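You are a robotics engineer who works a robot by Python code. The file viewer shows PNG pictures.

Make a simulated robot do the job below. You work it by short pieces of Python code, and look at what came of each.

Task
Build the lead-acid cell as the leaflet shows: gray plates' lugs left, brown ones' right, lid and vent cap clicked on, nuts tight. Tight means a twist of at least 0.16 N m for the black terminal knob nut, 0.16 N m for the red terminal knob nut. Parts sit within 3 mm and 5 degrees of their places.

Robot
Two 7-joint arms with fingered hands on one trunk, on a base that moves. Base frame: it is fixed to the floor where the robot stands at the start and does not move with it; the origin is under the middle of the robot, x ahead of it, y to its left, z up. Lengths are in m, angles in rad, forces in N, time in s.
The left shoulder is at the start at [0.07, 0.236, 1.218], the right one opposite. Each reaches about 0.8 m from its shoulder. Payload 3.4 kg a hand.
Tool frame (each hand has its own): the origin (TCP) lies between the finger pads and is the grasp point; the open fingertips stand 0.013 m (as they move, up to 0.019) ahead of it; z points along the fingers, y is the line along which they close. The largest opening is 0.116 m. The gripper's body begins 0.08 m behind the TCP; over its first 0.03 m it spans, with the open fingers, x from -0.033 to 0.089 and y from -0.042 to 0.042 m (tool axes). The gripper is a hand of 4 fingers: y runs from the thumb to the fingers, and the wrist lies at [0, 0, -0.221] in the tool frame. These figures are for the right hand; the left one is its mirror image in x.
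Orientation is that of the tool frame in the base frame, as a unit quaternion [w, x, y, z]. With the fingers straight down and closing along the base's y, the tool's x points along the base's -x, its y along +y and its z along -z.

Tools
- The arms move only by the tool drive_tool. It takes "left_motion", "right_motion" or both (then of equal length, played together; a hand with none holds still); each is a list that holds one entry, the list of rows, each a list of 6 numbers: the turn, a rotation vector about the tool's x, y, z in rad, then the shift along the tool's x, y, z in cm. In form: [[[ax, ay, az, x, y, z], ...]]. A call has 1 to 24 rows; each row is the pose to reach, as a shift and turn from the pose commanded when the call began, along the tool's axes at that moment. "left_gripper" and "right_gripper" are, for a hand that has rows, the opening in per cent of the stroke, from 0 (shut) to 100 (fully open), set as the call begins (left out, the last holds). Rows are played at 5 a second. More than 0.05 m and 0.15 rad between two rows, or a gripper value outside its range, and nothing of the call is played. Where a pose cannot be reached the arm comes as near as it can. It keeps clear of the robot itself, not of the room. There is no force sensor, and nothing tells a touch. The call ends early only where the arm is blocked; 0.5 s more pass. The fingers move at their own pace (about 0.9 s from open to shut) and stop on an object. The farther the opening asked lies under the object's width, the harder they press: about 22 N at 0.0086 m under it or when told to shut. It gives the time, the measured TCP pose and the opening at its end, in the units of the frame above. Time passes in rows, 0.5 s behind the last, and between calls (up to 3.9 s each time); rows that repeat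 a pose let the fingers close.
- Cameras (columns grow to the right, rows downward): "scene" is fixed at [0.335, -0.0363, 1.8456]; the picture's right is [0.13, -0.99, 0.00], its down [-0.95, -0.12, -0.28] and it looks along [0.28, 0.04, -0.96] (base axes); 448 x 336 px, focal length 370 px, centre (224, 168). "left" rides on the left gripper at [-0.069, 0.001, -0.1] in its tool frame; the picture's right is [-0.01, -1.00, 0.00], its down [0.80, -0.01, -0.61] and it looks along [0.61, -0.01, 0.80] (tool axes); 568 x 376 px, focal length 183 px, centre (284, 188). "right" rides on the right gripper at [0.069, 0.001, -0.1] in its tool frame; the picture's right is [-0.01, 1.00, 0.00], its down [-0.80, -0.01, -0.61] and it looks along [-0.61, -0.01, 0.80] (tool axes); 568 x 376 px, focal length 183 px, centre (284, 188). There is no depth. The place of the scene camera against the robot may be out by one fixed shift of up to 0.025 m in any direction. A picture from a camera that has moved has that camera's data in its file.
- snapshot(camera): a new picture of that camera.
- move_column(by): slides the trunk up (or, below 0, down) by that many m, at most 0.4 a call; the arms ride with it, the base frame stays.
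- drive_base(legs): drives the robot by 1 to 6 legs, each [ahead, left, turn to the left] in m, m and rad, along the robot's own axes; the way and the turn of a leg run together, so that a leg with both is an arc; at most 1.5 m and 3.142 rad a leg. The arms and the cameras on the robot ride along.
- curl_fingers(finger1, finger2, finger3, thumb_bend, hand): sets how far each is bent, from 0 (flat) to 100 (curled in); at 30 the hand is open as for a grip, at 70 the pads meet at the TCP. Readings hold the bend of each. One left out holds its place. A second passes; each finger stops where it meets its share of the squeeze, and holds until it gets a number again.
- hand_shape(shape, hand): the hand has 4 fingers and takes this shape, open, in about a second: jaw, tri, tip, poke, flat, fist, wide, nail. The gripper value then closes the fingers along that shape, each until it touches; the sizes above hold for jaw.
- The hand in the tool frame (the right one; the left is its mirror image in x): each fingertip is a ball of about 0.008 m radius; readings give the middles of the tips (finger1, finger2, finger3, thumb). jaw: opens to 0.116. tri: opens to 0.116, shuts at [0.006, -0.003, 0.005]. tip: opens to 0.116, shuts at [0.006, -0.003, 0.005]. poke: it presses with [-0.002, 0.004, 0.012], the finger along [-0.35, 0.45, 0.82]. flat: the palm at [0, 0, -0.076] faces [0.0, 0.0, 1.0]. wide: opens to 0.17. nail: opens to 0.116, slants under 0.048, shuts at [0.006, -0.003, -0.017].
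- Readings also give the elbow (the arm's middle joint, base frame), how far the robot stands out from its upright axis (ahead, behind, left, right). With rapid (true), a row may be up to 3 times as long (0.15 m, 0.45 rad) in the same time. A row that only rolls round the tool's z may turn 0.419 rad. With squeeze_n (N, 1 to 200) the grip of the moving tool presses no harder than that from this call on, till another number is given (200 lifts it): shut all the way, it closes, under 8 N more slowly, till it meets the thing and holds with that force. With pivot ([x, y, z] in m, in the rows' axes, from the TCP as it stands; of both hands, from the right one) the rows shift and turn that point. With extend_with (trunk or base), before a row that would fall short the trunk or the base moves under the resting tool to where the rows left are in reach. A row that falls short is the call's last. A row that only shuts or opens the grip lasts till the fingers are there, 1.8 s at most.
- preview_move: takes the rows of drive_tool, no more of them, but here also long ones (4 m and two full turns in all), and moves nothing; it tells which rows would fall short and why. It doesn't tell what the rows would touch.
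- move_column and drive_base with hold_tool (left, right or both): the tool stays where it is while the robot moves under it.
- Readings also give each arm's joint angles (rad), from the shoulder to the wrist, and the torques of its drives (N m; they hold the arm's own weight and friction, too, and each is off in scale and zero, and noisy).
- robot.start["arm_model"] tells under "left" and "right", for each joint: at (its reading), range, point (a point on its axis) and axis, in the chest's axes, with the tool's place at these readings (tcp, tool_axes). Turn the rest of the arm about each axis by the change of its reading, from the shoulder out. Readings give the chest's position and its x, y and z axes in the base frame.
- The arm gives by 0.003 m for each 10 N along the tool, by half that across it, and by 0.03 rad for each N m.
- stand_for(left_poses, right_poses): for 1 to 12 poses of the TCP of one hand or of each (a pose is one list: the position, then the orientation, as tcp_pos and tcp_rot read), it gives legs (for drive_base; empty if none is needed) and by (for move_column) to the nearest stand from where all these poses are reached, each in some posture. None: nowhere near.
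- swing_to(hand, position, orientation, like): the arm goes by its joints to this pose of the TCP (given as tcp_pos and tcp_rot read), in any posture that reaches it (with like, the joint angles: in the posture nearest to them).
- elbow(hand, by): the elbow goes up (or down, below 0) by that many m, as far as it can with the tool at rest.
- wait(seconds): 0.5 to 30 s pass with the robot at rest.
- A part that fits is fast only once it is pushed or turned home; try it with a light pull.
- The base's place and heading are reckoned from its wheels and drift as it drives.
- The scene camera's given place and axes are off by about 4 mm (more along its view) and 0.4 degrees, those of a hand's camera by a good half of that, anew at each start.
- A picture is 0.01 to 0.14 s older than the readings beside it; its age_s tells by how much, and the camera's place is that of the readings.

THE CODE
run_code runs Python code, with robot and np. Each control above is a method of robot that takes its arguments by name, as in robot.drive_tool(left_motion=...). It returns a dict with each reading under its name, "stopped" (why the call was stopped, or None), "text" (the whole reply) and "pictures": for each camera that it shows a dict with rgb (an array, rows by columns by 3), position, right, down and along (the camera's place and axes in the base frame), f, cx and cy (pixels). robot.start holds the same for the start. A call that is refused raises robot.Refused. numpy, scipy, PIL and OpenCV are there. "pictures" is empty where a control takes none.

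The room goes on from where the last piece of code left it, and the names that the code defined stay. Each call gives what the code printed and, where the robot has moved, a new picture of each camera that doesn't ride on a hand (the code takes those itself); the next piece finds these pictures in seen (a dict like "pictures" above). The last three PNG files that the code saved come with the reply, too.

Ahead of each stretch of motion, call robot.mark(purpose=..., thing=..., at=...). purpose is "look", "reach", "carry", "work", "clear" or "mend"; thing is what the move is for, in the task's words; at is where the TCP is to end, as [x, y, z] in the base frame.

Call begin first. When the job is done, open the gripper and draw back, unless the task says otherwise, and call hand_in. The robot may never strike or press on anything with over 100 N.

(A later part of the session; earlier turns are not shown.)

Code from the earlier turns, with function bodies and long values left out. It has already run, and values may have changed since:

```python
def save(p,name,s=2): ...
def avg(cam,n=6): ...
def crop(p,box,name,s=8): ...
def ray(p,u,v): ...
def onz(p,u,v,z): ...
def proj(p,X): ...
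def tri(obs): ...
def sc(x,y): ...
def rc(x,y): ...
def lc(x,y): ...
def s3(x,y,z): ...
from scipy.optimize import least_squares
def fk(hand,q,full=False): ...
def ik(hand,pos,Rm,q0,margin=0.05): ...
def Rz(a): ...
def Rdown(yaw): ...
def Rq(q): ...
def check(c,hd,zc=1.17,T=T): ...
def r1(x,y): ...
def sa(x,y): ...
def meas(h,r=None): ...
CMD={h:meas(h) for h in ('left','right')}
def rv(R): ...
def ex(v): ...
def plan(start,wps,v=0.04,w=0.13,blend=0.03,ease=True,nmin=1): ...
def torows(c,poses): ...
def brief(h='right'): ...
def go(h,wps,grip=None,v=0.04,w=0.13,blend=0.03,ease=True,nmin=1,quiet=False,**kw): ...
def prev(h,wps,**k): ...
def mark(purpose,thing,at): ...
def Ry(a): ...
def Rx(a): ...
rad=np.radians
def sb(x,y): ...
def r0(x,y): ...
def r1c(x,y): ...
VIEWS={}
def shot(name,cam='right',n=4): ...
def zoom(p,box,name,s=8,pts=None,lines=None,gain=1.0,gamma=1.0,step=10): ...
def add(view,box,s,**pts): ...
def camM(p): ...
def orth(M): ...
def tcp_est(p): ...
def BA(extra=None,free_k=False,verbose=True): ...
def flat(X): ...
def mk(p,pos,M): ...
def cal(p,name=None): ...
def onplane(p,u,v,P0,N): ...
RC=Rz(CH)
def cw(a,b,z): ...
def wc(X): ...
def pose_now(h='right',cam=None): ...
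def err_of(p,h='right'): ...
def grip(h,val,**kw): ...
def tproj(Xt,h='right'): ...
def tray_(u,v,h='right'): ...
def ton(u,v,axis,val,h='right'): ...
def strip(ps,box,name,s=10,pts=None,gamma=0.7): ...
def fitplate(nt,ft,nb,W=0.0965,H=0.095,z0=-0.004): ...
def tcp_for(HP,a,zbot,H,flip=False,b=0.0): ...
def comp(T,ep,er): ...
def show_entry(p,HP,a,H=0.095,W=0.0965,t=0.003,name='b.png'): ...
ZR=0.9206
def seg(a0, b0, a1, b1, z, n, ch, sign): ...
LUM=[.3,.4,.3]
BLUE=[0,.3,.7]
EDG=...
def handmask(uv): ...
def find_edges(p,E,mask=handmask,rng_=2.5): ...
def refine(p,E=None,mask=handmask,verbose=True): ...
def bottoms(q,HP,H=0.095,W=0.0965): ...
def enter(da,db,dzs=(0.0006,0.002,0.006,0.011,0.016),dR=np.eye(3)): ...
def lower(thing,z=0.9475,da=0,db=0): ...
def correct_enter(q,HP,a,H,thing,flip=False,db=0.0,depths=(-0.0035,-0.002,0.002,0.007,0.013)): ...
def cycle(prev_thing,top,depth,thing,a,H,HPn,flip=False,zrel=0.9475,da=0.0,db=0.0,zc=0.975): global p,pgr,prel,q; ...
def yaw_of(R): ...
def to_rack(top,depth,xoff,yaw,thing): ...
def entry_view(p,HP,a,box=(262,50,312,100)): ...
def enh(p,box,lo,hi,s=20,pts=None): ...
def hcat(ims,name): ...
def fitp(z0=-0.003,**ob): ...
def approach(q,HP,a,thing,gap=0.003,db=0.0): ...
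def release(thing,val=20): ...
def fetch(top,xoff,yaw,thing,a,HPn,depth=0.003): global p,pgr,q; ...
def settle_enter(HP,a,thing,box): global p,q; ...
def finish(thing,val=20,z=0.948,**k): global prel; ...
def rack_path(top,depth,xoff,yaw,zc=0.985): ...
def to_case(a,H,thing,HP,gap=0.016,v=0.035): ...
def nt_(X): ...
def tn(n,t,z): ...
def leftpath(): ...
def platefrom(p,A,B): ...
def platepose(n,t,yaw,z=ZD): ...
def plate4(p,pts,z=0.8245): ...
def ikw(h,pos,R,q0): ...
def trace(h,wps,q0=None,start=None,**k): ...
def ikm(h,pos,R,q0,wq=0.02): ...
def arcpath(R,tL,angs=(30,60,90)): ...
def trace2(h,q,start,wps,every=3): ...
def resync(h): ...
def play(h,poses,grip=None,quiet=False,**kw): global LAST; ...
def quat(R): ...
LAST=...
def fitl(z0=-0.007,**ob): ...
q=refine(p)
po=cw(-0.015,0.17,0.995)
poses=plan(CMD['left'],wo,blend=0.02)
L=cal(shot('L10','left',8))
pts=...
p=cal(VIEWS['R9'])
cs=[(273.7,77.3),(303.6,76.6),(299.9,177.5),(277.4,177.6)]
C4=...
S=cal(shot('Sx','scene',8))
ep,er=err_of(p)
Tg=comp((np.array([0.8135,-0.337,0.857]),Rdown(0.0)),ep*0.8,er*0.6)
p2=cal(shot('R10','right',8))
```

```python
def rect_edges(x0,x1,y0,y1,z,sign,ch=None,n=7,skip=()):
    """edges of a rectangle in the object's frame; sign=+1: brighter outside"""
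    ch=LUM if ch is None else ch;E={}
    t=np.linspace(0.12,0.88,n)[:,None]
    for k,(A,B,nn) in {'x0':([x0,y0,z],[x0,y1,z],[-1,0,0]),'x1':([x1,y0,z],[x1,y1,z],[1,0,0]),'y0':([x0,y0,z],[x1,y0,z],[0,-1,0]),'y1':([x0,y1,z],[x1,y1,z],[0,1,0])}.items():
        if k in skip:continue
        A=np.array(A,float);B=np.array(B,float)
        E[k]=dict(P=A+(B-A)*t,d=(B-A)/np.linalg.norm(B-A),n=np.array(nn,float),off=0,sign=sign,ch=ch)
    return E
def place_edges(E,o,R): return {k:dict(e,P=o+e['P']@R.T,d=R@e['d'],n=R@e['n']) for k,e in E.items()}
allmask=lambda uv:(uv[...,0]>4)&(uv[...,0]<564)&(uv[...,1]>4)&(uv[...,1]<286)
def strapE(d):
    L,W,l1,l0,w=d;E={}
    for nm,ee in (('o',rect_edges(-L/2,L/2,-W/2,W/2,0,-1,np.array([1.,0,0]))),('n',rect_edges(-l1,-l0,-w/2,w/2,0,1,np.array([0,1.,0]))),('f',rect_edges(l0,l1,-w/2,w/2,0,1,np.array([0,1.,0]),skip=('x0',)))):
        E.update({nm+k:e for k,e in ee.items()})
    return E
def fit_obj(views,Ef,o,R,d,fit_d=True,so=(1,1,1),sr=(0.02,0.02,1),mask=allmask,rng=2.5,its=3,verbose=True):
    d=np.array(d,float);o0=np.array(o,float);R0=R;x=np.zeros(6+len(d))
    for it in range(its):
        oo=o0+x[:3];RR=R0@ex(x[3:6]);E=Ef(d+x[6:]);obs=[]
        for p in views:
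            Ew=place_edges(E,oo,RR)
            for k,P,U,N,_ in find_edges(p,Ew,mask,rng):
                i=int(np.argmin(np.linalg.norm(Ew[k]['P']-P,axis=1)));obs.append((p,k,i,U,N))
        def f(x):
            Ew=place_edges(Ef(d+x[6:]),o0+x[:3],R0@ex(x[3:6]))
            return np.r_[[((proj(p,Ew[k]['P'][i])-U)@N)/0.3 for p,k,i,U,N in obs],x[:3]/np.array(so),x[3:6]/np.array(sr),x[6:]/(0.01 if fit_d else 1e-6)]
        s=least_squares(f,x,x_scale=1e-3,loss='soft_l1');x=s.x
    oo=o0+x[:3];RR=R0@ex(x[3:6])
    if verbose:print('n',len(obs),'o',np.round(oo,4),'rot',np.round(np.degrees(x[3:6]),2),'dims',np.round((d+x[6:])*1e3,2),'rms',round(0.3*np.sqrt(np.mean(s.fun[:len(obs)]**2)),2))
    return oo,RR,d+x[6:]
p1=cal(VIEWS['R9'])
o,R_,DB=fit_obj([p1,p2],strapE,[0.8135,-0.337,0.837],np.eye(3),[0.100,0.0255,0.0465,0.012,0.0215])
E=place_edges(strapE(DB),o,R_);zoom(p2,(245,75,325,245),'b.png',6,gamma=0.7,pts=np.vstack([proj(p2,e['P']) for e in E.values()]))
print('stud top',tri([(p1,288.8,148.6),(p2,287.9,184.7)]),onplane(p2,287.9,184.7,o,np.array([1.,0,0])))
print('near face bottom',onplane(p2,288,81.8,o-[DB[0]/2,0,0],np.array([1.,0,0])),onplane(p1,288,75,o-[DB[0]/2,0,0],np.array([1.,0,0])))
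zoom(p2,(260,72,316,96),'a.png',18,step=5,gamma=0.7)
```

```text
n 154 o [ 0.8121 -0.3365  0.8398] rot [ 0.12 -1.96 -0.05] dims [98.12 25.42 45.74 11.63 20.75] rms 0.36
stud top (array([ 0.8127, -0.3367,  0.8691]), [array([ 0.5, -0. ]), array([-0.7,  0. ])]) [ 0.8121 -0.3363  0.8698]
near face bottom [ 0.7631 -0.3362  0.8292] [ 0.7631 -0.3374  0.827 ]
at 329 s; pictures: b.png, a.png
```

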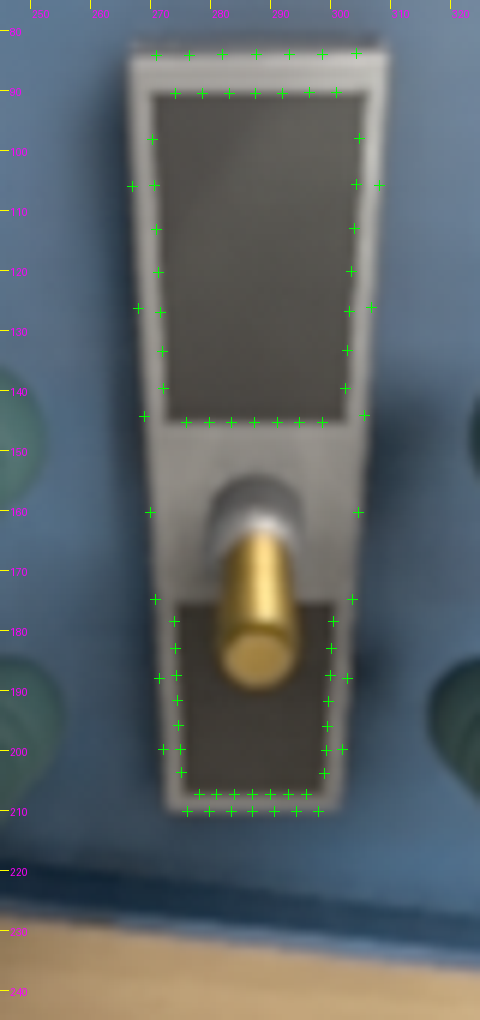

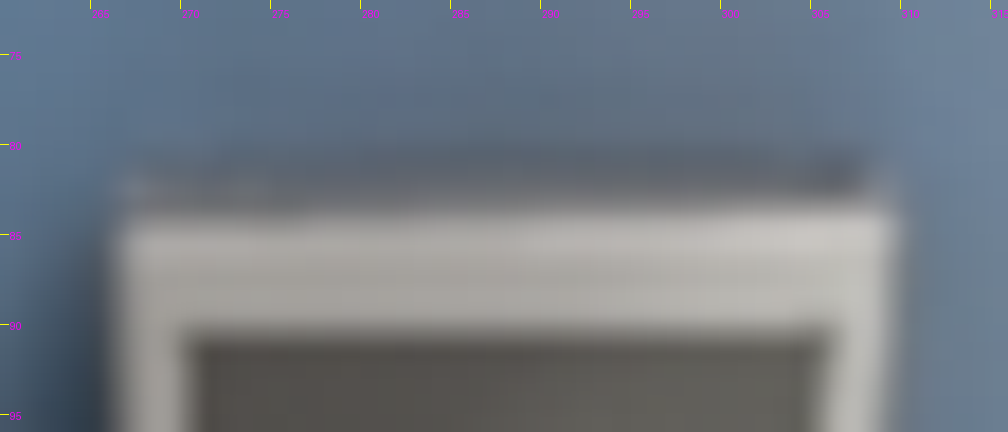

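```python
def resid(p,E):
    r={}
    for k,P,U,N,s in find_edges(p,E,allmask,3): r.setdefault(k,[]).append(s)
    return {k:(round(np.mean(v),2),round(v[0]-v[-1],2)) for k,v in r.items()}
o,R_,DB=fit_obj([p1,p2],strapE,[0.8135,-0.337,0.838],np.eye(3),[0.100,0.0255,0.0465,0.012,0.0215],sr=(1e-4,1e-4,1))
E=place_edges(strapE(DB),o,R_)
print(resid(p1,E));print(resid(p2,E))
for pp in (p1,p2):
    fit_obj([pp],strapE,o,R_,DB,so=(1,1,1e-5),sr=(1,1,1))
print(onz(p2,288,87.2,o[2]),onz(p2,288,90.4,o[2]),onz(p2,288,145.1,o[2]),onz(p2,288,175.3,o[2]),onz(p2,288,207.1,o[2]),onz(p2,288,210.1,o[2]),onz(p2,288,83.9,o[2]))
```

```text
n 154 o [ 0.8122 -0.3365  0.8408] rot [ 0.   -0.   -0.08] dims [98.91 25.16 46.15 12.26 20.6 ] rms 0.36
{'ox0': (np.float64(-0.33), np.float64(-0.2)), 'ox1': (np.float64(0.03), np.float64(0.0)), 'oy0': (np.float64(0.6), np.float64(-0.2)), 'oy1': (np.float64(-0.49), np.float64(-0.6)), 'nx0': (np.float64(-0.33), np.float64(0.2)), 'nx1': (np.float64(0.01), np.float64(-0.1)), 'ny0': (np.float64(0.31), np.float64(0.1)), 'ny1': (np.float64(-0.66), np.float64(0.0)), 'fx1': (np.float64(-0.2), np.float64(0.0)), 'fy0': (np.float64(0.14), np.float64(0.0)), 'fy1': (np.float64(-0.69), np.float64(0.0))}
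{'ox0': (np.float64(0.13), np.float64(-0.5)), 'ox1': (np.float64(0.16), np.float64(0.1)), 'oy0': (np.float64(-0.21), np.float64(-0.7)), 'oy1': (np.float64(0.3), np.float64(-0.6)), 'nx0': (np.float64(0.34), np.float64(0.1)), 'nx1': (np.float64(-0.01), np.float64(0.0)), 'ny0': (np.float64(-0.23), np.float64(-0.1)), 'ny1': (np.float64(0.56), np.float64(0.2)), 'fx1': (np.float64(0.0), np.float64(0.0)), 'fy0': (np.float64(-0.17), np.float64(-0.1)), 'fy1': (np.float64(0.24), np.float64(0.1))}
n 77 o [ 0.8121 -0.337   0.8408] rot [ 0.17 -0.68 -0.  ] dims [98.21 25.25 45.74 12.14 20.2 ] rms 0.11
n 77 o [ 0.8119 -0.3363  0.8408] rot [-0.65 -0.74 -0.05] dims [98.4  25.23 45.95 11.93 20.79] rms 0.14
[ 0.7643 -0.3363  0.8408] [ 0.7659 -0.3363  0.8408] [ 0.7996 -0.3361  0.8408] [ 0.8245 -0.336   0.8408] [ 0.858  -0.3358  0.8408] [ 0.8616 -0.3358  0.8408] [ 0.7626 -0.3363  0.8408]
at 329 s; pictures: none, as the robot has not moved
```

```python
DB=np.array([0.0984,0.0252,0.0459,0.012,0.0206])
c=CMD['right'];Tg=(c[0]+[-0.001,0.0,-0.0200],c[1])
mark('reach','black strap',Tg[0])
go('right',[Tg],v=0.01)
p3=cal(shot('R11','right',8));save(p3,'a.png',2);print(p3['te'],err_of(p3),p3['tips'])
fit_obj([p3],strapE,o,R_,DB,fit_d=False,sr=(.01,.01,1));
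fit_obj([p1,p2,p3],strapE,o,R_,DB,sr=(1e-4,1e-4,1));
```

```text
right t 330.7 pos [ 0.8128 -0.3359  0.8403] err mm [-1.6  0.7  2.4] rot err deg [-0.15  0.18 -0.21] gap 0.0418 q [0.874, 1.477, -1.368, 0.997, -1.342, 1.126, 1.536] chestz 1.2173 stopped None
(array([ 0.8127, -0.3365,  0.84  ]), array([[-1.    ,  0.0005,  0.001 ],
       [ 0.0005,  1.    , -0.0003],
       [-0.001 , -0.0003, -1.    ]])) (array([-0.0017,  0.    ,  0.002 ]), array([-0.0029,  0.0021, -0.0023])) [[ 0.0191  0.029   0.0051]
 [-0.0193  0.0292  0.0045]
 [-0.0193 -0.0285  0.0052]
 [ 0.0181 -0.029   0.0036]]
n 77 o [ 0.812  -0.3364  0.8409] rot [-0.06 -0.16 -0.11] dims [98.4 25.2 45.9 12.  20.6] rms 0.21
n 231 o [ 0.8124 -0.3364  0.8405] rot [-0.   -0.   -0.08] dims [99.03 25.23 46.28 12.26 20.8 ] rms 0.33
at 331 s; pictures: scene, a.png
```

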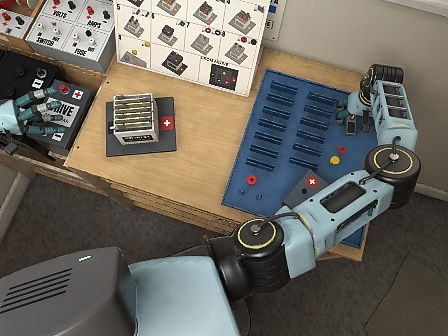

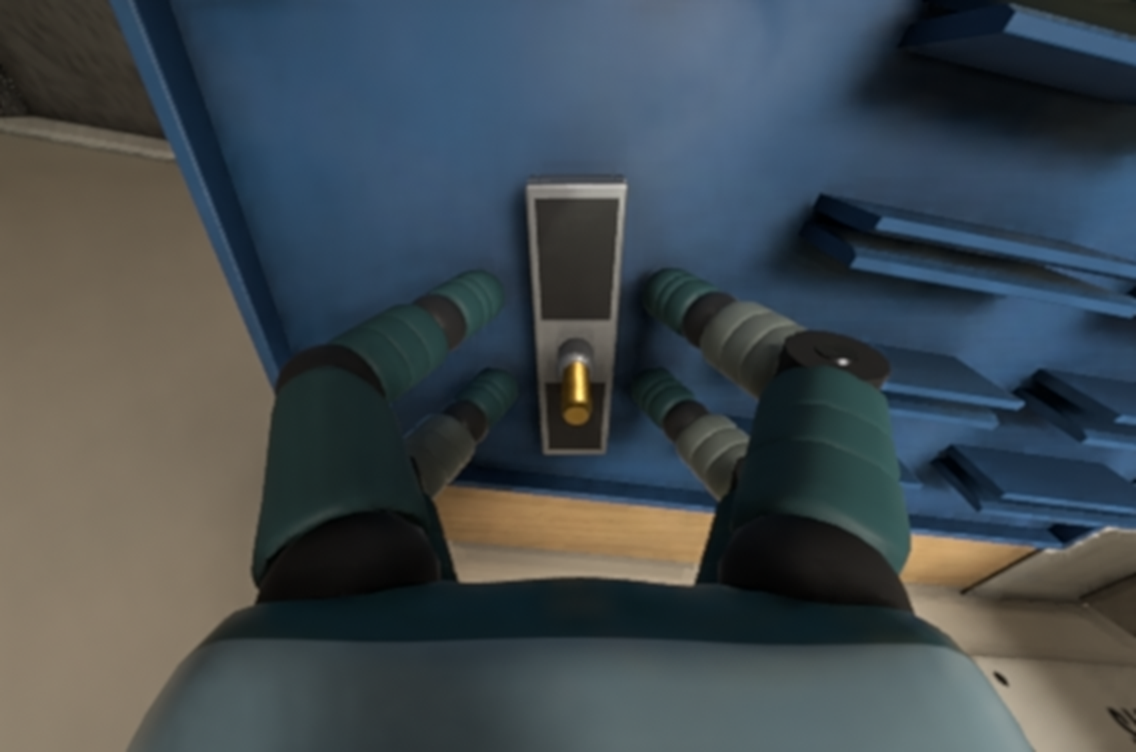

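```python
c=CMD['right'];Tg=(c[0]+[0,0,0.0007],c[1])
mark('work','grip black strap',Tg[0])
play('right',[Tg,Tg],grip=0)
pg=cal(shot('R12','right',6))
def held(p,Ef,D,o_t=(0,0,0),Rt=np.diag([-1.,1,-1]),**k):
    tp,TR=p['te'];o,R,_=fit_obj([p],Ef,tp+TR@np.array(o_t),TR@Rt,D,fit_d=False,verbose=False,**k)
    H=(TR.T@(o-tp),TR.T@R);print('held at mm',np.round(H[0]*1e3,2),'rot',np.round(np.degrees(rv(Rt.T@H[1])),2));return H
HS=held(pg,strapE,DB,sr=(.03,.03,1))
mark('carry','black strap',cw(0,.029,.97))
go('right',[(Tg[0]+[-0.002,0.004,0.03],Tg[1])],v=0.015)
pl=cal(shot('R13','right',6));save(pl,'a.png',2)
HS=held(pl,strapE,DB,sr=(.03,.03,1));print(pl['tips'])
```

```text
right t 332.6 pos [ 0.8132 -0.3357  0.84  ] err mm [-1.2  0.9  1.4] rot err deg [-0.15  0.06 -0.1 ] gap 0.022 q [0.874, 1.477, -1.368, 0.997, -1.34, 1.124, 1.536] chestz 1.2172 stopped None
held at mm [ 1.07  0.32 -1.17] rot [-0.42 -0.3  -0.44]
right t 334.0 pos [ 0.8103 -0.3351  0.868 ] err mm [-2.1 -2.5 -0.6] rot err deg [-0.38  0.18 -0.1 ] gap 0.0219 q [0.906, 1.55, -1.335, 1.1, -1.382, 1.182, 1.587] chestz 1.2168 stopped None
held at mm [ 0.96  0.33 -0.91] rot [-0.67 -0.28 -0.52]
[[ 0.0188  0.0184  0.0044]
 [-0.0192  0.0185  0.0037]
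 [-0.0192 -0.0171  0.0043]
 [ 0.0181 -0.0161  0.0028]]
at 334 s; pictures: scene, a.png
```

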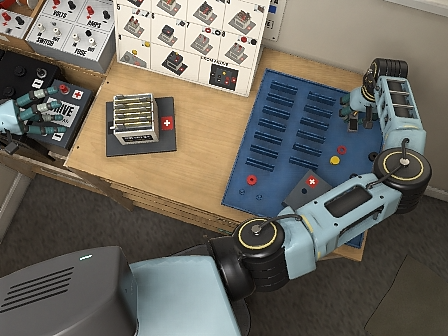

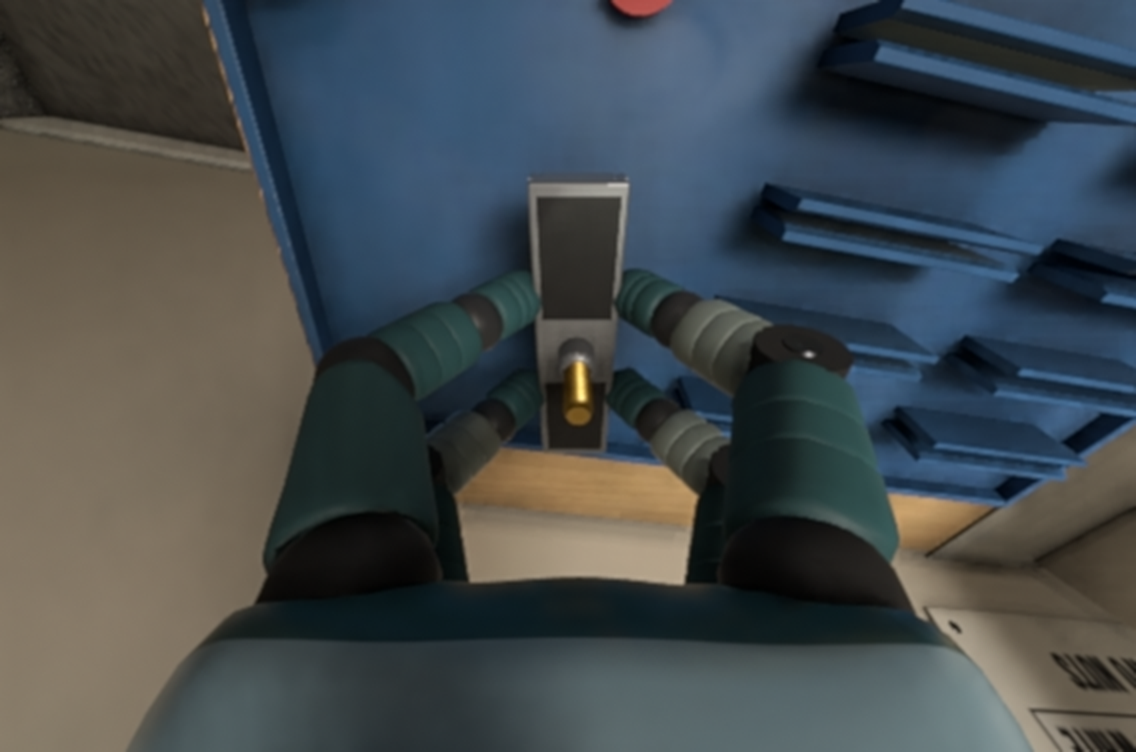

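```python
def tcp_obj(H,o,R):
    Rt=R@H[1].T;return o-Rt@H[0],Rt
Th=tcp_obj(HS,cw(0.0,0.0,1.0),RC)
wps=[(np.array([0.795,-0.28,0.94]),Rdown(rad(1))),(np.array([0.73,0.10,1.0]),Rdown(rad(10))),Th]
prev('right',wps,v=0.036)
mark('carry','black strap',cw(0,.029,.955))
go('right',wps,v=0.036,blend=0.05)
p=cal(shot('R14','right',8));save(p,'a.png',2)
HS=held(p,strapE,DB,sr=(.03,.03,1));print(err_of(p))
pts=[cw(a,b,.948) for a in(-.042,-.014,.014,.042) for b in (.02,.038)]+[cw(a,b,.948) for a in(-.028,0,.028) for b in (-.02,-.038)]+[cw(a,b,ZR) for a in(-.055,.055) for b in(-.053,.053)]
zoom(p,(205,50,365,200),'b.png',7,pts=proj(p,pts),gamma=0.8)
```

```text
21 every row is in reach
right fingertips at the last pose, as now bent (base frame): [[0.684, 0.282, 0.994], [0.721, 0.291, 0.994], [0.729, 0.257, 0.993], [0.693, 0.248, 0.995]]
right t 339.3 pos [0.7061 0.2692 0.9998] err mm [-0.   0.2  0.7] rot err deg [-0.08  0.21 -0.18] gap 0.0217 q [1.342, 0.372, -1.215, 1.335, -1.836, 1.77, 2.735] chestz 1.2182 stopped None
held at mm [ 0.77  0.5  -0.48] rot [-1.4  -0.53 -0.22]
(array([-0.0003,  0.0008,  0.0001]), array([-0.0015,  0.0031, -0.0019]))
at 339 s; pictures: scene, a.png, b.png
```

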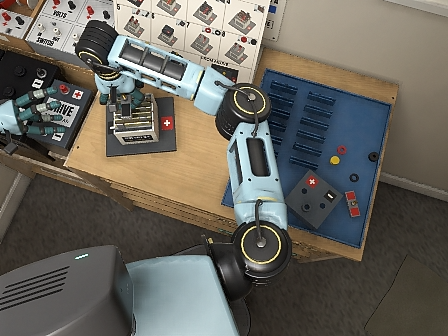

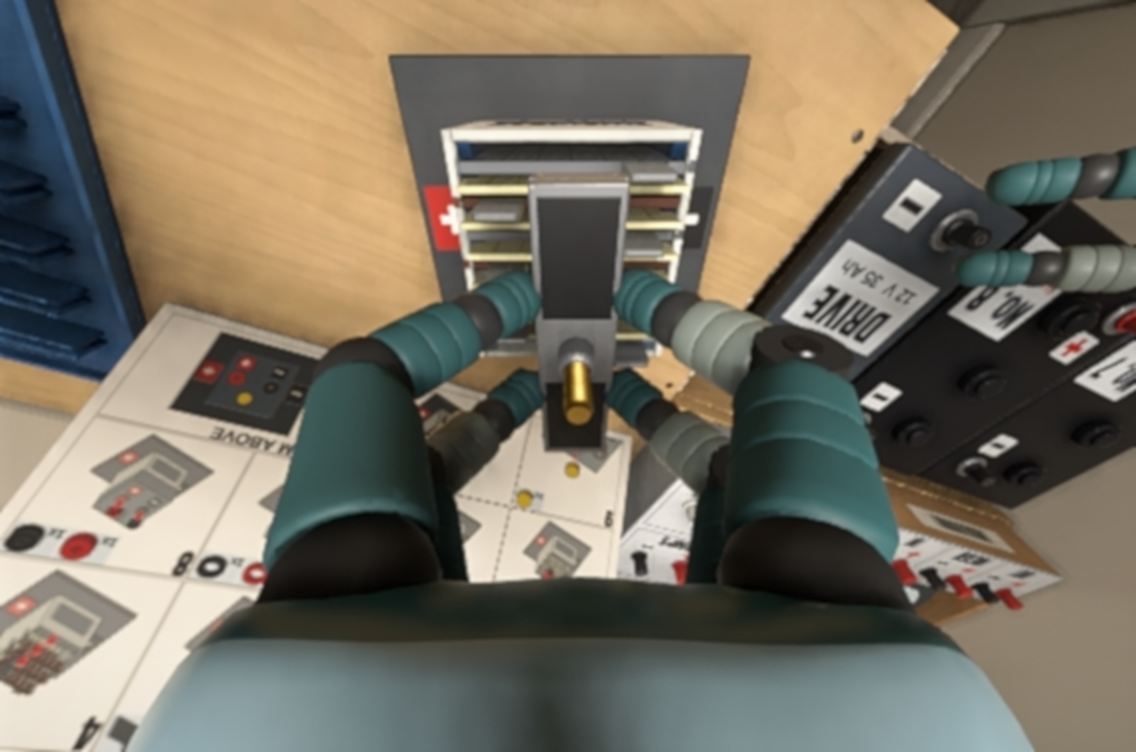

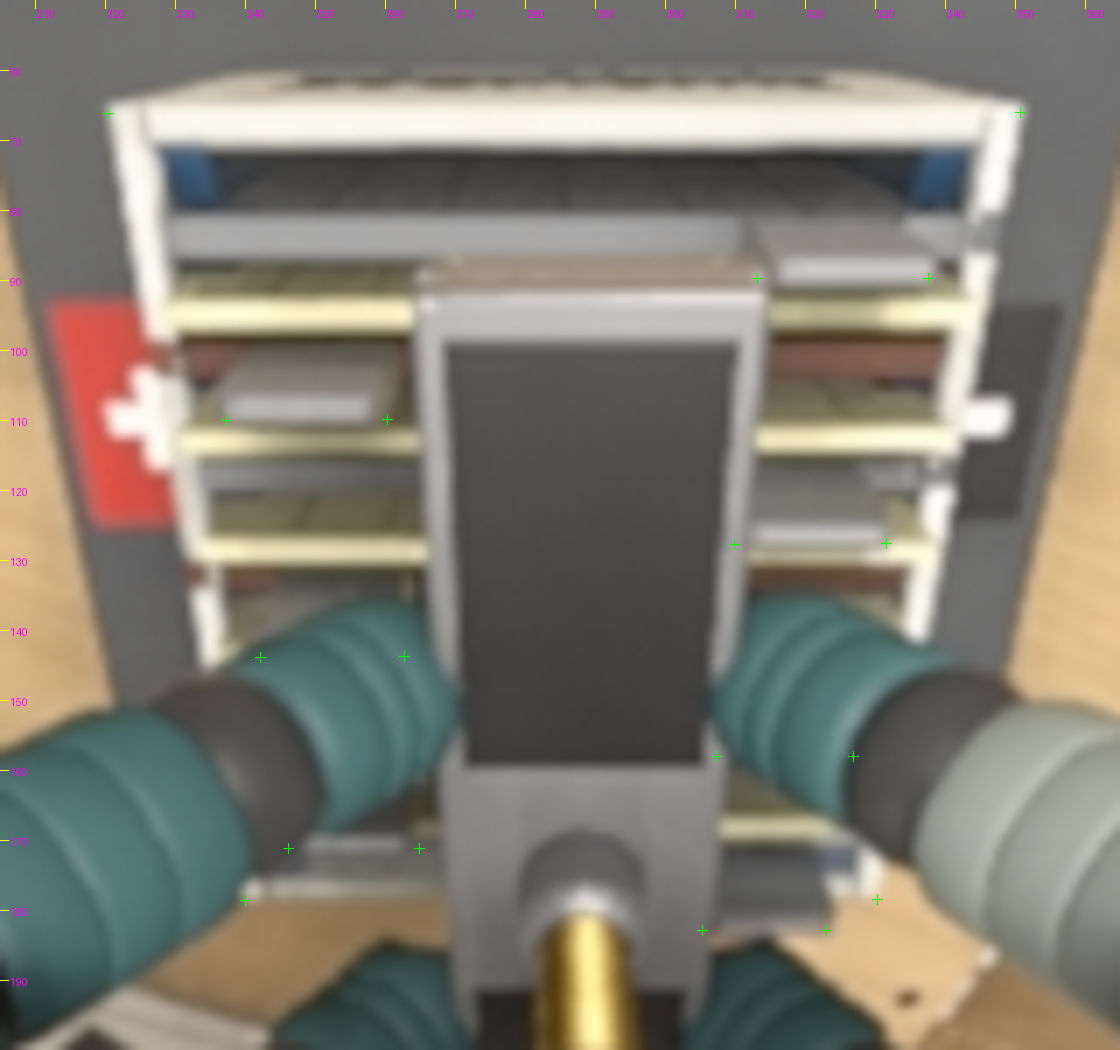

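```python
def mkE(A,B,n,sign,ch,k=8,off=0):
    A=cw(*A);B=cw(*B);return dict(P=A+(B-A)*np.linspace(0,1,k)[:,None],d=(B-A)/np.linalg.norm(B-A),n=RC@np.array(n,float),off=off,sign=sign,ch=ch)
print(EDG['baseF']['sign'],EDG['baseF']['ch'],EDG['rimF']['sign'],EDG['rimF']['ch'],EDG['rimL']['sign'],EDG['rimL']['ch'])
bs_,bc_=EDG['baseF']['sign'],EDG['baseF']['ch']
EF={'baseF':mkE((-.084,-.09,.8325),(-.084,.09,.8325),(-1,0,0),bs_,bc_,14,0.0009),
    'baseR':mkE((-.078,-.0995,.8325),(0.03,-.0995,.8325),(0,-1,0),bs_,bc_,10,0.0007),
    'baseL':mkE((-.078,.0995,.8325),(0.03,.0995,.8325),(0,1,0),bs_,bc_,10,0.0007),
    'rimR':mkE((-.052,-.053,ZR),(-.034,-.053,ZR),(0,-1,0),-1,BLUE*0+np.array([0,1.,0]),5),
    'rimL':mkE((-.053,.053,ZR),(-.046,.053,ZR),(0,1,0),-1,np.array([0,1.,0]),3),
    'rimL2':mkE((-.037,.053,ZR),(-.019,.053,ZR),(0,1,0),-1,np.array([0,1.,0]),4),
    'rimFi':mkE((-.051,-.04,ZR),(-.051,.04,ZR),(1,0,0),-1,np.array([0,1.,0]),10),
    'rimFo':mkE((-.055,-.045,ZR),(-.055,.045,ZR),(-1,0,0),-1,np.array([0,0,1.]),10)}
topmask=lambda uv:(uv[...,1]>4)&(uv[...,1]<132)&(uv[...,0]>4)&(uv[...,0]<564)
print(resid(p,EF));q=refine(p,EF,topmask);print(resid(q,EF),err_of(q))
for nm,(u,v) in dict(g1=(327.3,88.3),g2=(322,126.3),b1=(247.6,108.2),b3=(256,170.6)).items(): print(nm,np.round(wc(onz(q,u,v,.948))*1e3,1))
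print([np.round(wc(onz(q,u,88.3,.948))*1e3,1) for u in (316,338.7)],[np.round(wc(onz(q,327,v,.948))*1e3,1) for v in (86.4,90.2)],[np.round(wc(onz(q,u,82,.923))*1e3,1) for u in (311,334.5)])
```

```text
1 [0.7 0.3 0. ] -1 [0.  0.3 0.7] -1 [0.  0.3 0.7]
Traceback (most recent call last):
  File "code115", line 8, in <module>
    'rimR':mkE((-.052,-.053,ZR),(-.034,-.053,ZR),(0,-1,0),-1,BLUE*0+np.array([0,1.,0]),5),
                                                             ~~~~~~^~~~~~~~~~~~~~~~~~~
ValueError: operands could not be broadcast together with shapes (0,) (3,)
at 339 s; pictures: none, as the robot has not moved
```

```python
G_=np.array([0,1.,0])
EF={'baseF':mkE((-.084,-.09,.8325),(-.084,.09,.8325),(-1,0,0),bs_,bc_,14,0.0009),
    'baseR':mkE((-.078,-.0995,.8325),(0.03,-.0995,.8325),(0,-1,0),bs_,bc_,10,0.0007),
    'baseL':mkE((-.078,.0995,.8325),(0.03,.0995,.8325),(0,1,0),bs_,bc_,10,0.0007),
    'rimR':mkE((-.052,-.053,ZR),(-.034,-.053,ZR),(0,-1,0),-1,G_,5),
    'rimL':mkE((-.053,.053,ZR),(-.046,.053,ZR),(0,1,0),-1,G_,3),
    'rimL2':mkE((-.037,.053,ZR),(-.019,.053,ZR),(0,1,0),-1,G_,4),
    'rimFi':mkE((-.051,-.04,ZR),(-.051,.04,ZR),(1,0,0),-1,G_,10),
    'rimFo':mkE((-.055,-.045,ZR),(-.055,.045,ZR),(-1,0,0),-1,np.array([0,0,1.]),10)}
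topmask=lambda uv:(uv[...,1]>4)&(uv[...,1]<132)&(uv[...,0]>4)&(uv[...,0]<564)
def resid(p,E,mask=allmask):
    r={}
    for k,P,U,N,s in find_edges(p,E,mask,3): r.setdefault(k,[]).append(s)
    return {k:(round(float(np.mean(v)),2),round(float(v[0]-v[-1]),2)) for k,v in r.items()}
print(resid(p,EF));q=refine(p,EF,topmask);print(resid(q,EF),err_of(q))
for nm,(u,v) in dict(g1=(327.3,88.3),g2=(322,126.3),b1=(247.6,108.2),b3=(256,170.6)).items(): print(nm,np.round(wc(onz(q,u,v,.948))*1e3,1))
print([np.round(wc(onz(q,u,88.3,.948))*1e3,1) for u in (316,338.7)],[np.round(wc(onz(q,327,v,.948))*1e3,1) for v in (86.4,90.2)],[np.round(wc(onz(q,u,82,.923))*1e3,1) for u in (311,334.5)])
```

```text
{'baseF': (1.01, 0.1), 'baseR': (-0.01, -0.1), 'baseL': (-0.1, 0.2), 'rimR': (-0.1, -0.2), 'rimL': (0.2, 0.0), 'rimL2': (0.25, 0.0), 'rimFi': (-1.07, 0.2), 'rimFo': (1.94, 0.0)}
refine n 66 dx mm [ 1.08  0.04 -0.06] deg [0.05 0.08 0.04] rms px 0.68
{'baseF': (-0.03, 0.0), 'baseR': (-0.02, 0.1), 'baseL': (-0.07, 0.1), 'rimR': (0.1, -0.2), 'rimL': (0.07, -0.1), 'rimL2': (0.18, -0.3), 'rimFi': (0.32, 0.2), 'rimFo': (1.48, 0.0)} (array([ 0.0008,  0.0009, -0.    ]), array([-0.0007,  0.0046, -0.0012]))
g1 [-42.   30.1 948. ]
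g2 [-14.2  29.7 948. ]
b1 [-28.3 -30.  948. ]
b3 [ 28.2 -28.6 948. ]
[array([-42. ,  21.8, 948. ]), array([-42. ,  38.5, 948. ])] [array([-43.2,  29.7, 948. ]), array([-40.7,  30.1, 948. ])] [array([-43.1,  21.1, 923. ]), array([-43.1,  40.9, 923. ])]
at 339 s; pictures: none, as the robot has not moved
```

```python
HS=held(p,strapE,DB,sr=(.003,.03,1))
ep,er=err_of(q);T=comp(tcp_obj(HS,cw(0,0.030,0.965),RC),ep,er)
mark('carry','black strap',T[0])
go('right',[(T[0]+[0,0,0.018],T[1]),(T[0],T[1],0.008)],v=0.02,blend=0.01)
p=cal(shot('R15','right',8));q=refine(p,EF,topmask);HS=held(q,strapE,DB,sr=(.003,.03,1));save(p,'a.png',2)
def objpose(q,H):
    tp,TR=q['te'];o=tp+TR@H[0];r=rv(RC.T@TR@H[1]);print('object at mm',np.round(wc(o)*1e3,1),'rot deg',np.round(np.degrees(r),2));return wc(o),r
objpose(q,HS)
L=cal(shot('L11','left',8));zoom(L,(235,25,335,160),'b.png',8,gamma=0.8)
```

```text
held at mm [ 0.79  0.47 -0.49] rot [-0.03 -0.47 -0.21]
right t 340.9 pos [0.6998 0.2978 0.9641] err mm [ 1.6  0.7 -0.4] rot err deg [-0.12  0.13 -0.4 ] gap 0.0217 q [1.314, 0.265, -1.265, 1.215, -1.887, 1.702, 2.735] chestz 1.2182 stopped None
refine n 61 dx mm [ 0.25  0.01 -0.42] deg [-0.01  0.01  0.04] rms px 0.71
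held at mm [ 0.65  0.54 -0.75] rot [ 0.06 -2.08 -0.12]
object at mm [  0.8  30.  964.5] rot deg [-0.07 -1.73 -0.2 ]
at 341 s; pictures: scene, a.png, b.png
```

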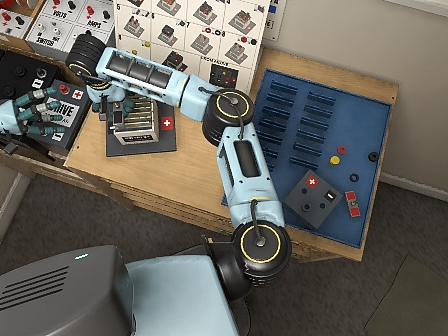

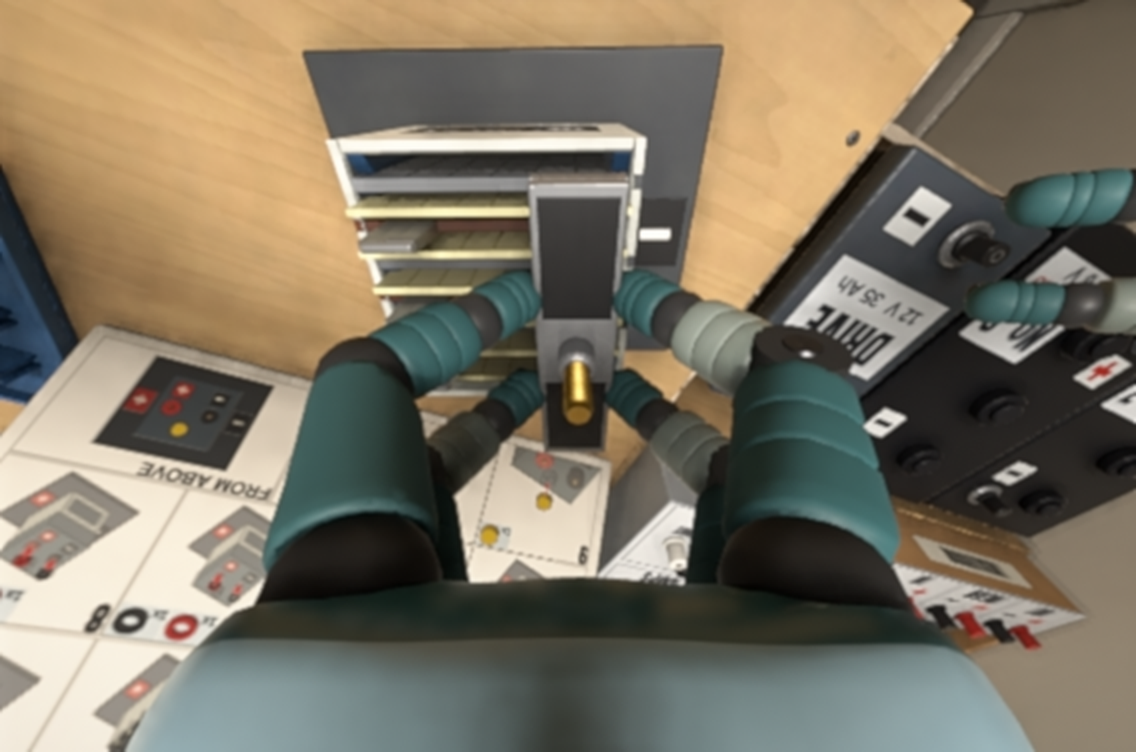

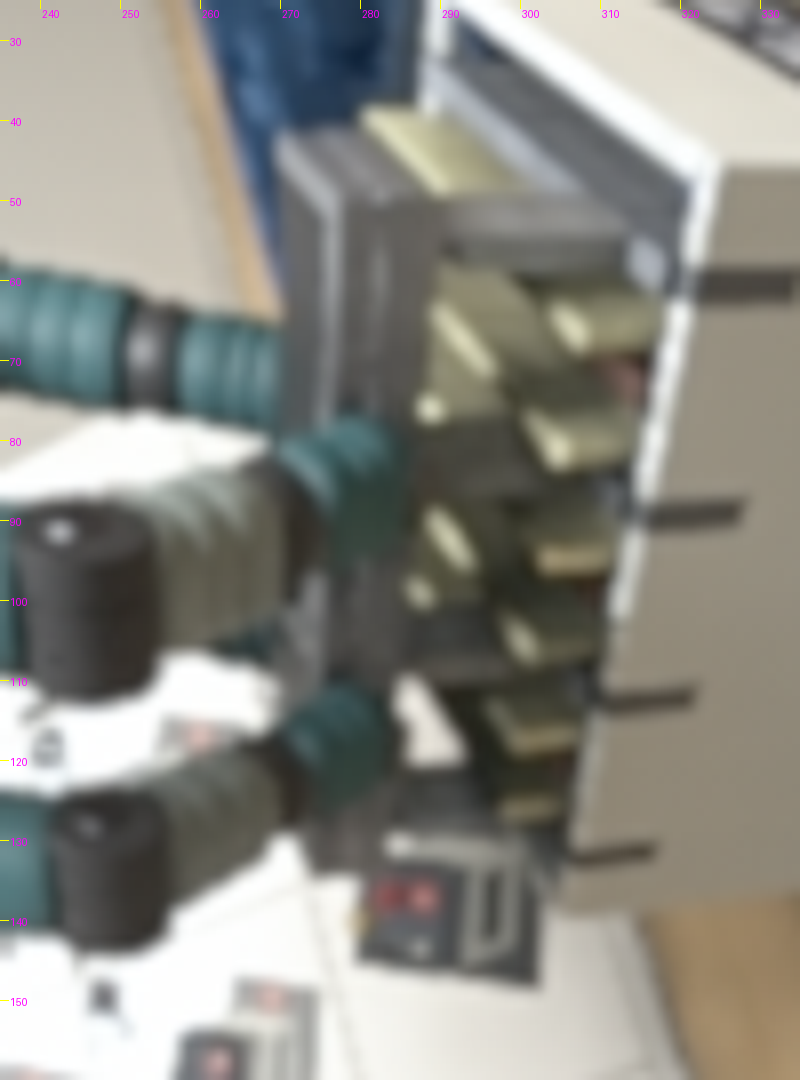

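```python
def strapEi(d): return {k:e for k,e in strapE(d).items() if k[0]!='o'}
for nm in ('R11','R13','R14','R15'): HS=held(cal(VIEWS[nm]),strapEi,DB,sr=(.003,.01,1))
objpose(q,HS)
EL={'lf':mkE((-.055,.053,.845),(-.055,.053,.915),(-1,0,0),1,G_,8),
    'rimLo':mkE((-.035,.053,ZR),(0.05,.053,ZR),(0,0,1),1,G_,12),
    'lb':mkE((.055,.053,.86),(.055,.053,.915),(1,0,0),1,G_,8),
    'baseL':mkE((-.078,.0995,.8325),(0.078,.0995,.8325),(0,0,-1),0,G_,10),
    'bot':mkE((-.05,.053,.8325),(0.05,.053,.8325),(0,0,-1),-1,G_,10)}
del EL['baseL']
print(resid(L,EL));Lq=refine(L,EL,allmask);print(resid(Lq,EL))
def boxlines(c,o,R,x,y,z0,z1):
    P=lambda i,j,z:proj(c,o+R@np.array([i*x,j*y,z]))
    return [[P(-1,1,z),P(1,1,z)] for z in(z0,z1)]+[[P(i,1,z0),P(i,1,z1)] for i in(-1,1)]+[[P(-1,-1,z),P(-1,1,z)] for z in(z0,z1)]
tp,TR=q['te'];os_,Rs_=tp+TR@HS[0],TR@HS[1]
zoom(Lq,(255,25,335,150),'b.png',8,gamma=0.7,lines=boxlines(Lq,os_,Rs_,.0492,.0126,0,-.013),pts=proj(Lq,[cw(a,b,ZR) for a in(-.055,.055) for b in(-.053,.053)]+[cw(a,.04,.945) for a in(-.042,-.014,.014,.042)]))
```

```text
held at mm [ 0.97  0.15 -1.34] rot [-0.    0.12 -0.16]
held at mm [ 1.37  0.33 -1.67] rot [-0.02  0.22 -0.5 ]
held at mm [ 1.11  0.42 -1.1 ] rot [-0.03  0.05 -0.34]
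held at mm [ 1.01  0.53 -1.48] rot [ 0.04 -1.45 -0.14]
object at mm [  0.5  29.9 965.2] rot deg [-0.09 -1.09 -0.22]
{'lf': (0.48, -0.3), 'rimLo': (-0.23, 0.6), 'lb': (-0.7, 0.0), 'bot': (-2.6, -0.6)}
refine n 19 dx mm [-0.53  1.84  1.36] deg [0.06 0.05 0.01] rms px 0.87
{'lf': (0.01, -0.2), 'rimLo': (-0.36, 0.6), 'lb': (0.1, 0.0), 'bot': (-2.28, -0.9)}
at 341 s; pictures: b.png
```

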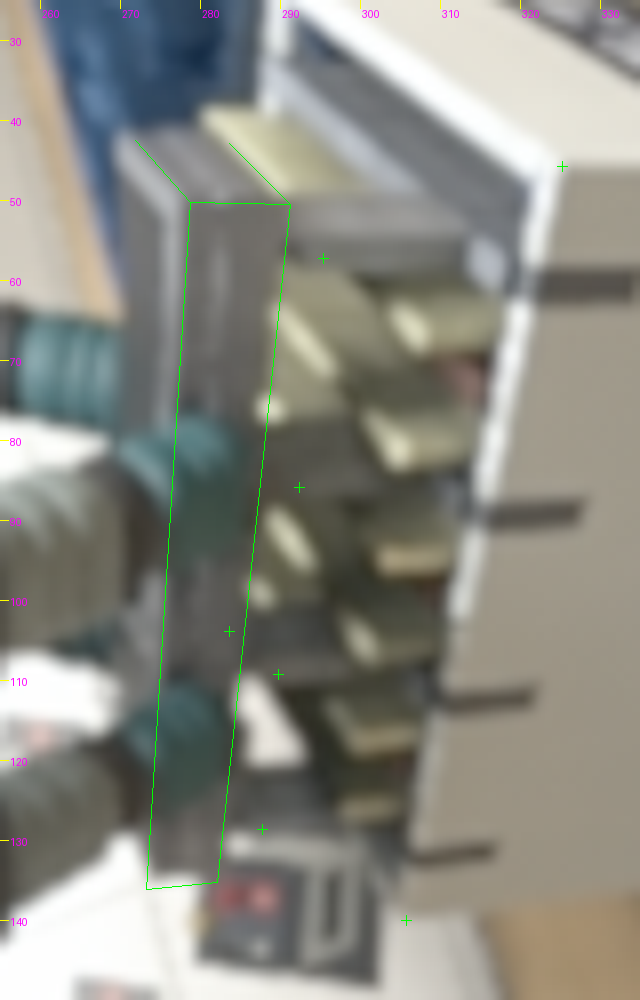

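```python
p0,R0_=CMD['right'];d=RC@np.array([-0.0004,0.0001,0]);dR=Rz(rad(0.15))
mark('carry','black strap',p0+d-[0,0,0.012])
play('right',[(p0+d-[0,0,z],dR@R0_) for z in (0.0008,0.0025,0.0045,0.007,0.009)])
p=cal(shot('R16','right',8));q=refine(p,EF,topmask);H2=held(q,strapEi,DB,sr=(.003,.01,1));objpose(q,H2);print(err_of(q),p['tips'])
L=cal(shot('L12','left',8));Lq=refine(L,EL,allmask);tp,TR=q['te']
zoom(Lq,(255,25,335,150),'b.png',8,gamma=0.7,lines=boxlines(Lq,tp+TR@H2[0],TR@H2[1],.0492,.0126,0,-.013));save(p,'a.png',1.5)
```

```text
right t 342.3 pos [0.6986 0.298  0.9543] err mm [ 0.8  0.9 -1.2] rot err deg [-0.24  0.23  0.02] gap 0.0216 q [1.3, 0.265, -1.274, 1.213, -1.894, 1.684, 2.724] chestz 1.2182 stopped None
refine n 56 dx mm [ 0.84 -0.06  0.3 ] deg [0.05 0.1  0.05] rms px 0.34
held at mm [ 1.15  0.42 -1.07] rot [ 0.02  0.16 -0.19]
object at mm [  0.   29.6 955.5] rot deg [-0.06  0.69  0.3 ]
(array([ 0.0016,  0.0006, -0.0011]), array([-0.0029,  0.0052,  0.001 ])) [[ 0.0188  0.0184  0.0044]
 [-0.0192  0.0185  0.0037]
 [-0.0192 -0.0171  0.0043]
 [ 0.0179 -0.0168  0.0037]]
refine n 19 dx mm [-0.59  1.75  1.44] deg [0.06 0.06 0.02] rms px 0.83
at 342 s; pictures: scene, b.png, a.png
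```

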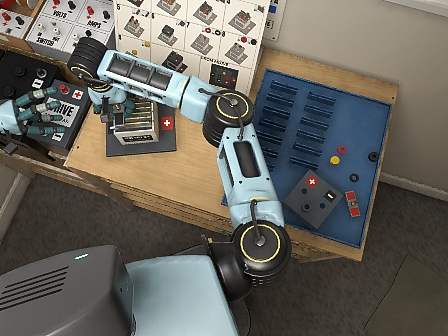

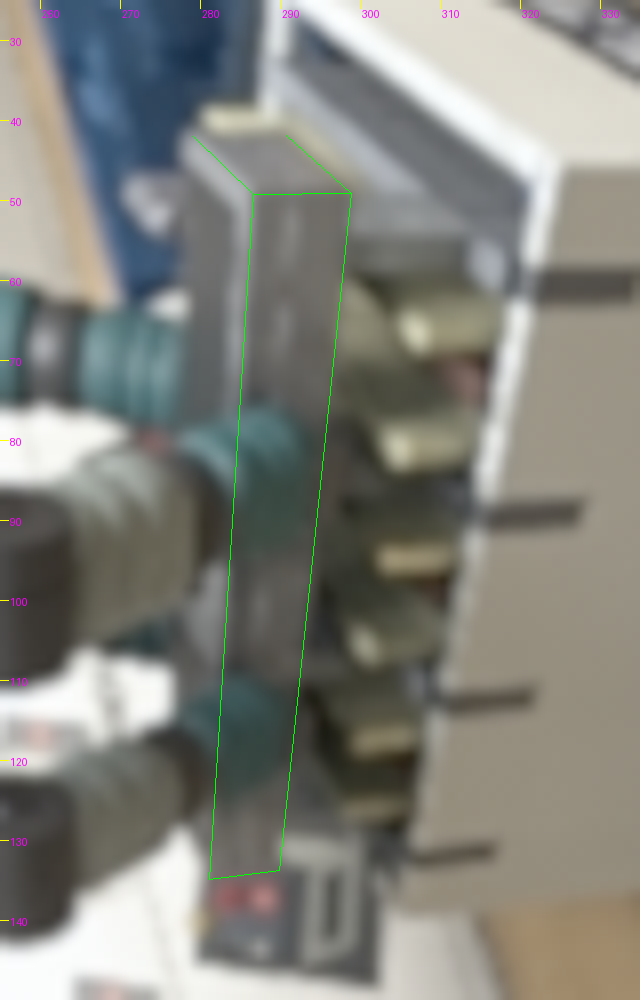

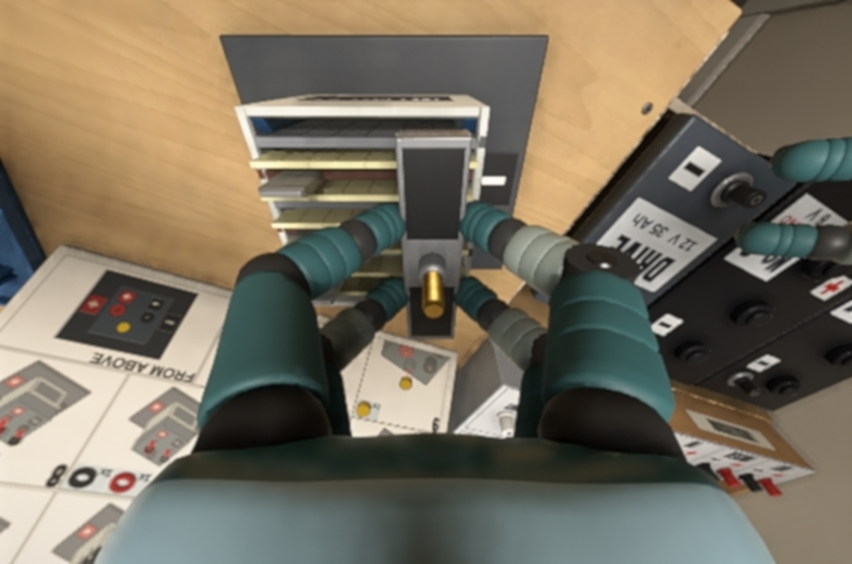

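```python
p0,R0_=CMD['right']
mark('work','seat black strap',p0-[0,0,0.005])
play('right',[(p0-[0,0,z],R0_) for z in (0.0015,0.0035,0.005)])
p=cal(shot('R17','right',8));q=refine(p,EF,topmask);H2=held(q,strapEi,DB,sr=(.003,.01,1));objpose(q,H2);print(err_of(q),p['tips'],LAST['right_joint torques'])
L=cal(shot('L13','left',8));Lq=refine(L,EL,allmask);tp,TR=q['te']
zoom(Lq,(255,25,335,150),'b.png',8,gamma=0.7,lines=boxlines(Lq,tp+TR@H2[0],TR@H2[1],.0492,.0126,0,-.013))
```

```text
right t 343.1 pos [0.6984 0.2978 0.953 ] err mm [0.6 0.7 2.5] rot err deg [-0.2  -0.11 -0.1 ] gap 0.0216 q [1.299, 0.264, -1.274, 1.208, -1.895, 1.679, 2.723] chestz 1.2188 stopped None
refine n 59 dx mm [0.22 0.01 0.12] deg [0.21 0.09 0.06] rms px 0.4
held at mm [ 1.14  0.23 -1.47] rot [ 0.03 -0.47 -0.16]
object at mm [ -0.5  29.5 954.9] rot deg [ 0.06 -0.31  0.22]
(array([0.0011, 0.0006, 0.0029]), array([ 0.0005, -0.0005, -0.0009])) [[ 0.0188  0.0184  0.0044]
 [-0.0192  0.0185  0.0037]
 [-0.0192 -0.0171  0.0043]
 [ 0.0179 -0.0168  0.0037]] [13.28, -0.42, 4.13, 1.42, 0.03, 0.13, -0.01]
refine n 25 dx mm [-4.2   7.94  7.15] deg [ 0.21  0.05 -0.04] rms px 0.6
at 343 s; pictures: scene, b.png
```

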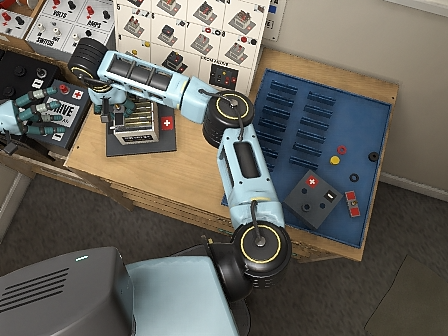

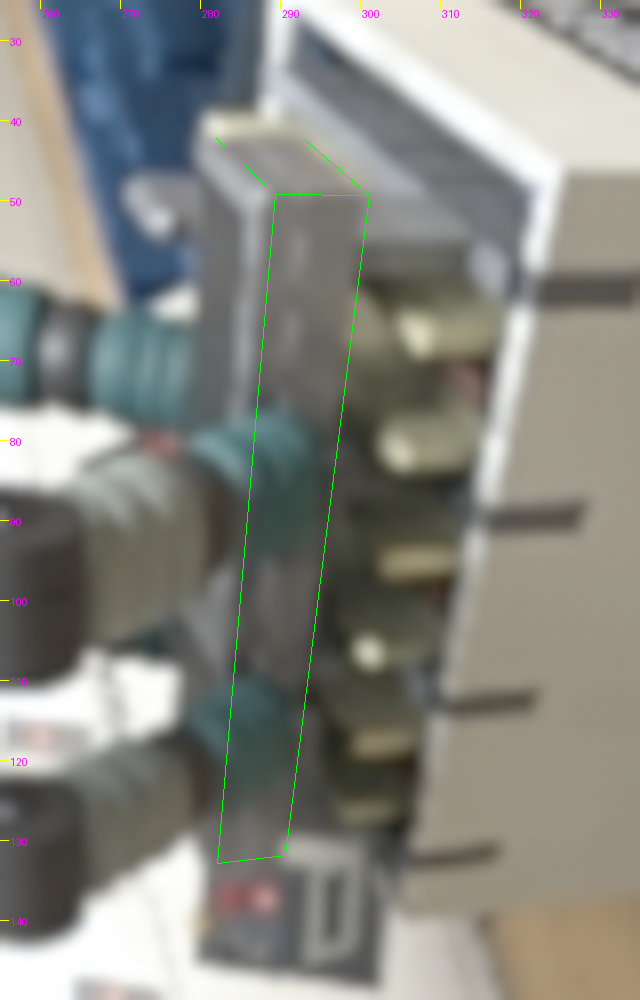

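```python
S=cal(shot('S6','scene',12))
zoom(S,(275,155,385,255),'a.png',10,step=10)
print([k for k in VIEWS])
for nm in ('R5','R6','R7'):
    try: print(nm,cal(VIEWS[nm])['te'][0], proj(cal(VIEWS[nm]),np.array([0.5605,-0.352,0.838])))
    except Exception as e: print(e)
for nm in ('R0','R1','R2','R3','R4'):
    c_=cal(VIEWS[nm],nm);print(nm,np.round(c_['position'],3),proj(c_,np.array([0.5605,-0.352,0.838])))
```

```text
['R0', 'R1', 'R2', 'R3', 'L0', 'L1', 'S0', 'S2', 'R4', 'tmp', 'R5', 'tmpL', 'R6', 'tmpS', 'S5', 'R7', 'R8', 'L2', 'L2b', 'Sx', 'L3', 'L4', 'L5', 'L6', 'L7', 'L8', 'L9', 'R9', 'L10', 'R10', 'R11', 'R12', 'R13', 'R14', 'R15', 'L11', 'R16', 'L12', 'R17', 'L13', 'S6']
R5 [ 0.6573 -0.2085  0.9179] [ 433.1791 -198.1422]
R6 [ 0.8802 -0.1428  0.9086] [136.1275 274.3642]
R7 [0.7853 0.0486 0.8588] [-876.8551 -110.0921]
R0 [ 0.328 -0.201  1.229] [223.5278 166.1064]
R1 [0.571 0.065 1.229] [ -70.0996 -210.1397]
Traceback (most recent call last):
  File "code121", line 8, in <module>
    c_=cal(VIEWS[nm],nm);print(nm,np.round(c_['position'],3),proj(c_,np.array([0.5605,-0.352,0.838])))
  File "code18", line 8, in cal
    tp,TR=tcp_est(p);mp,mR=MOUNT[p['cam']]
          ~~~~~~~^^^
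  File "code17", line 34, in tcp_est
    R=orth(R2_+p['tcp'][1]); return (p2+p['tcp'][0])/2,R
               ~^^^^^^^
KeyError: 'tcp'
at 343 s; pictures: a.png
```

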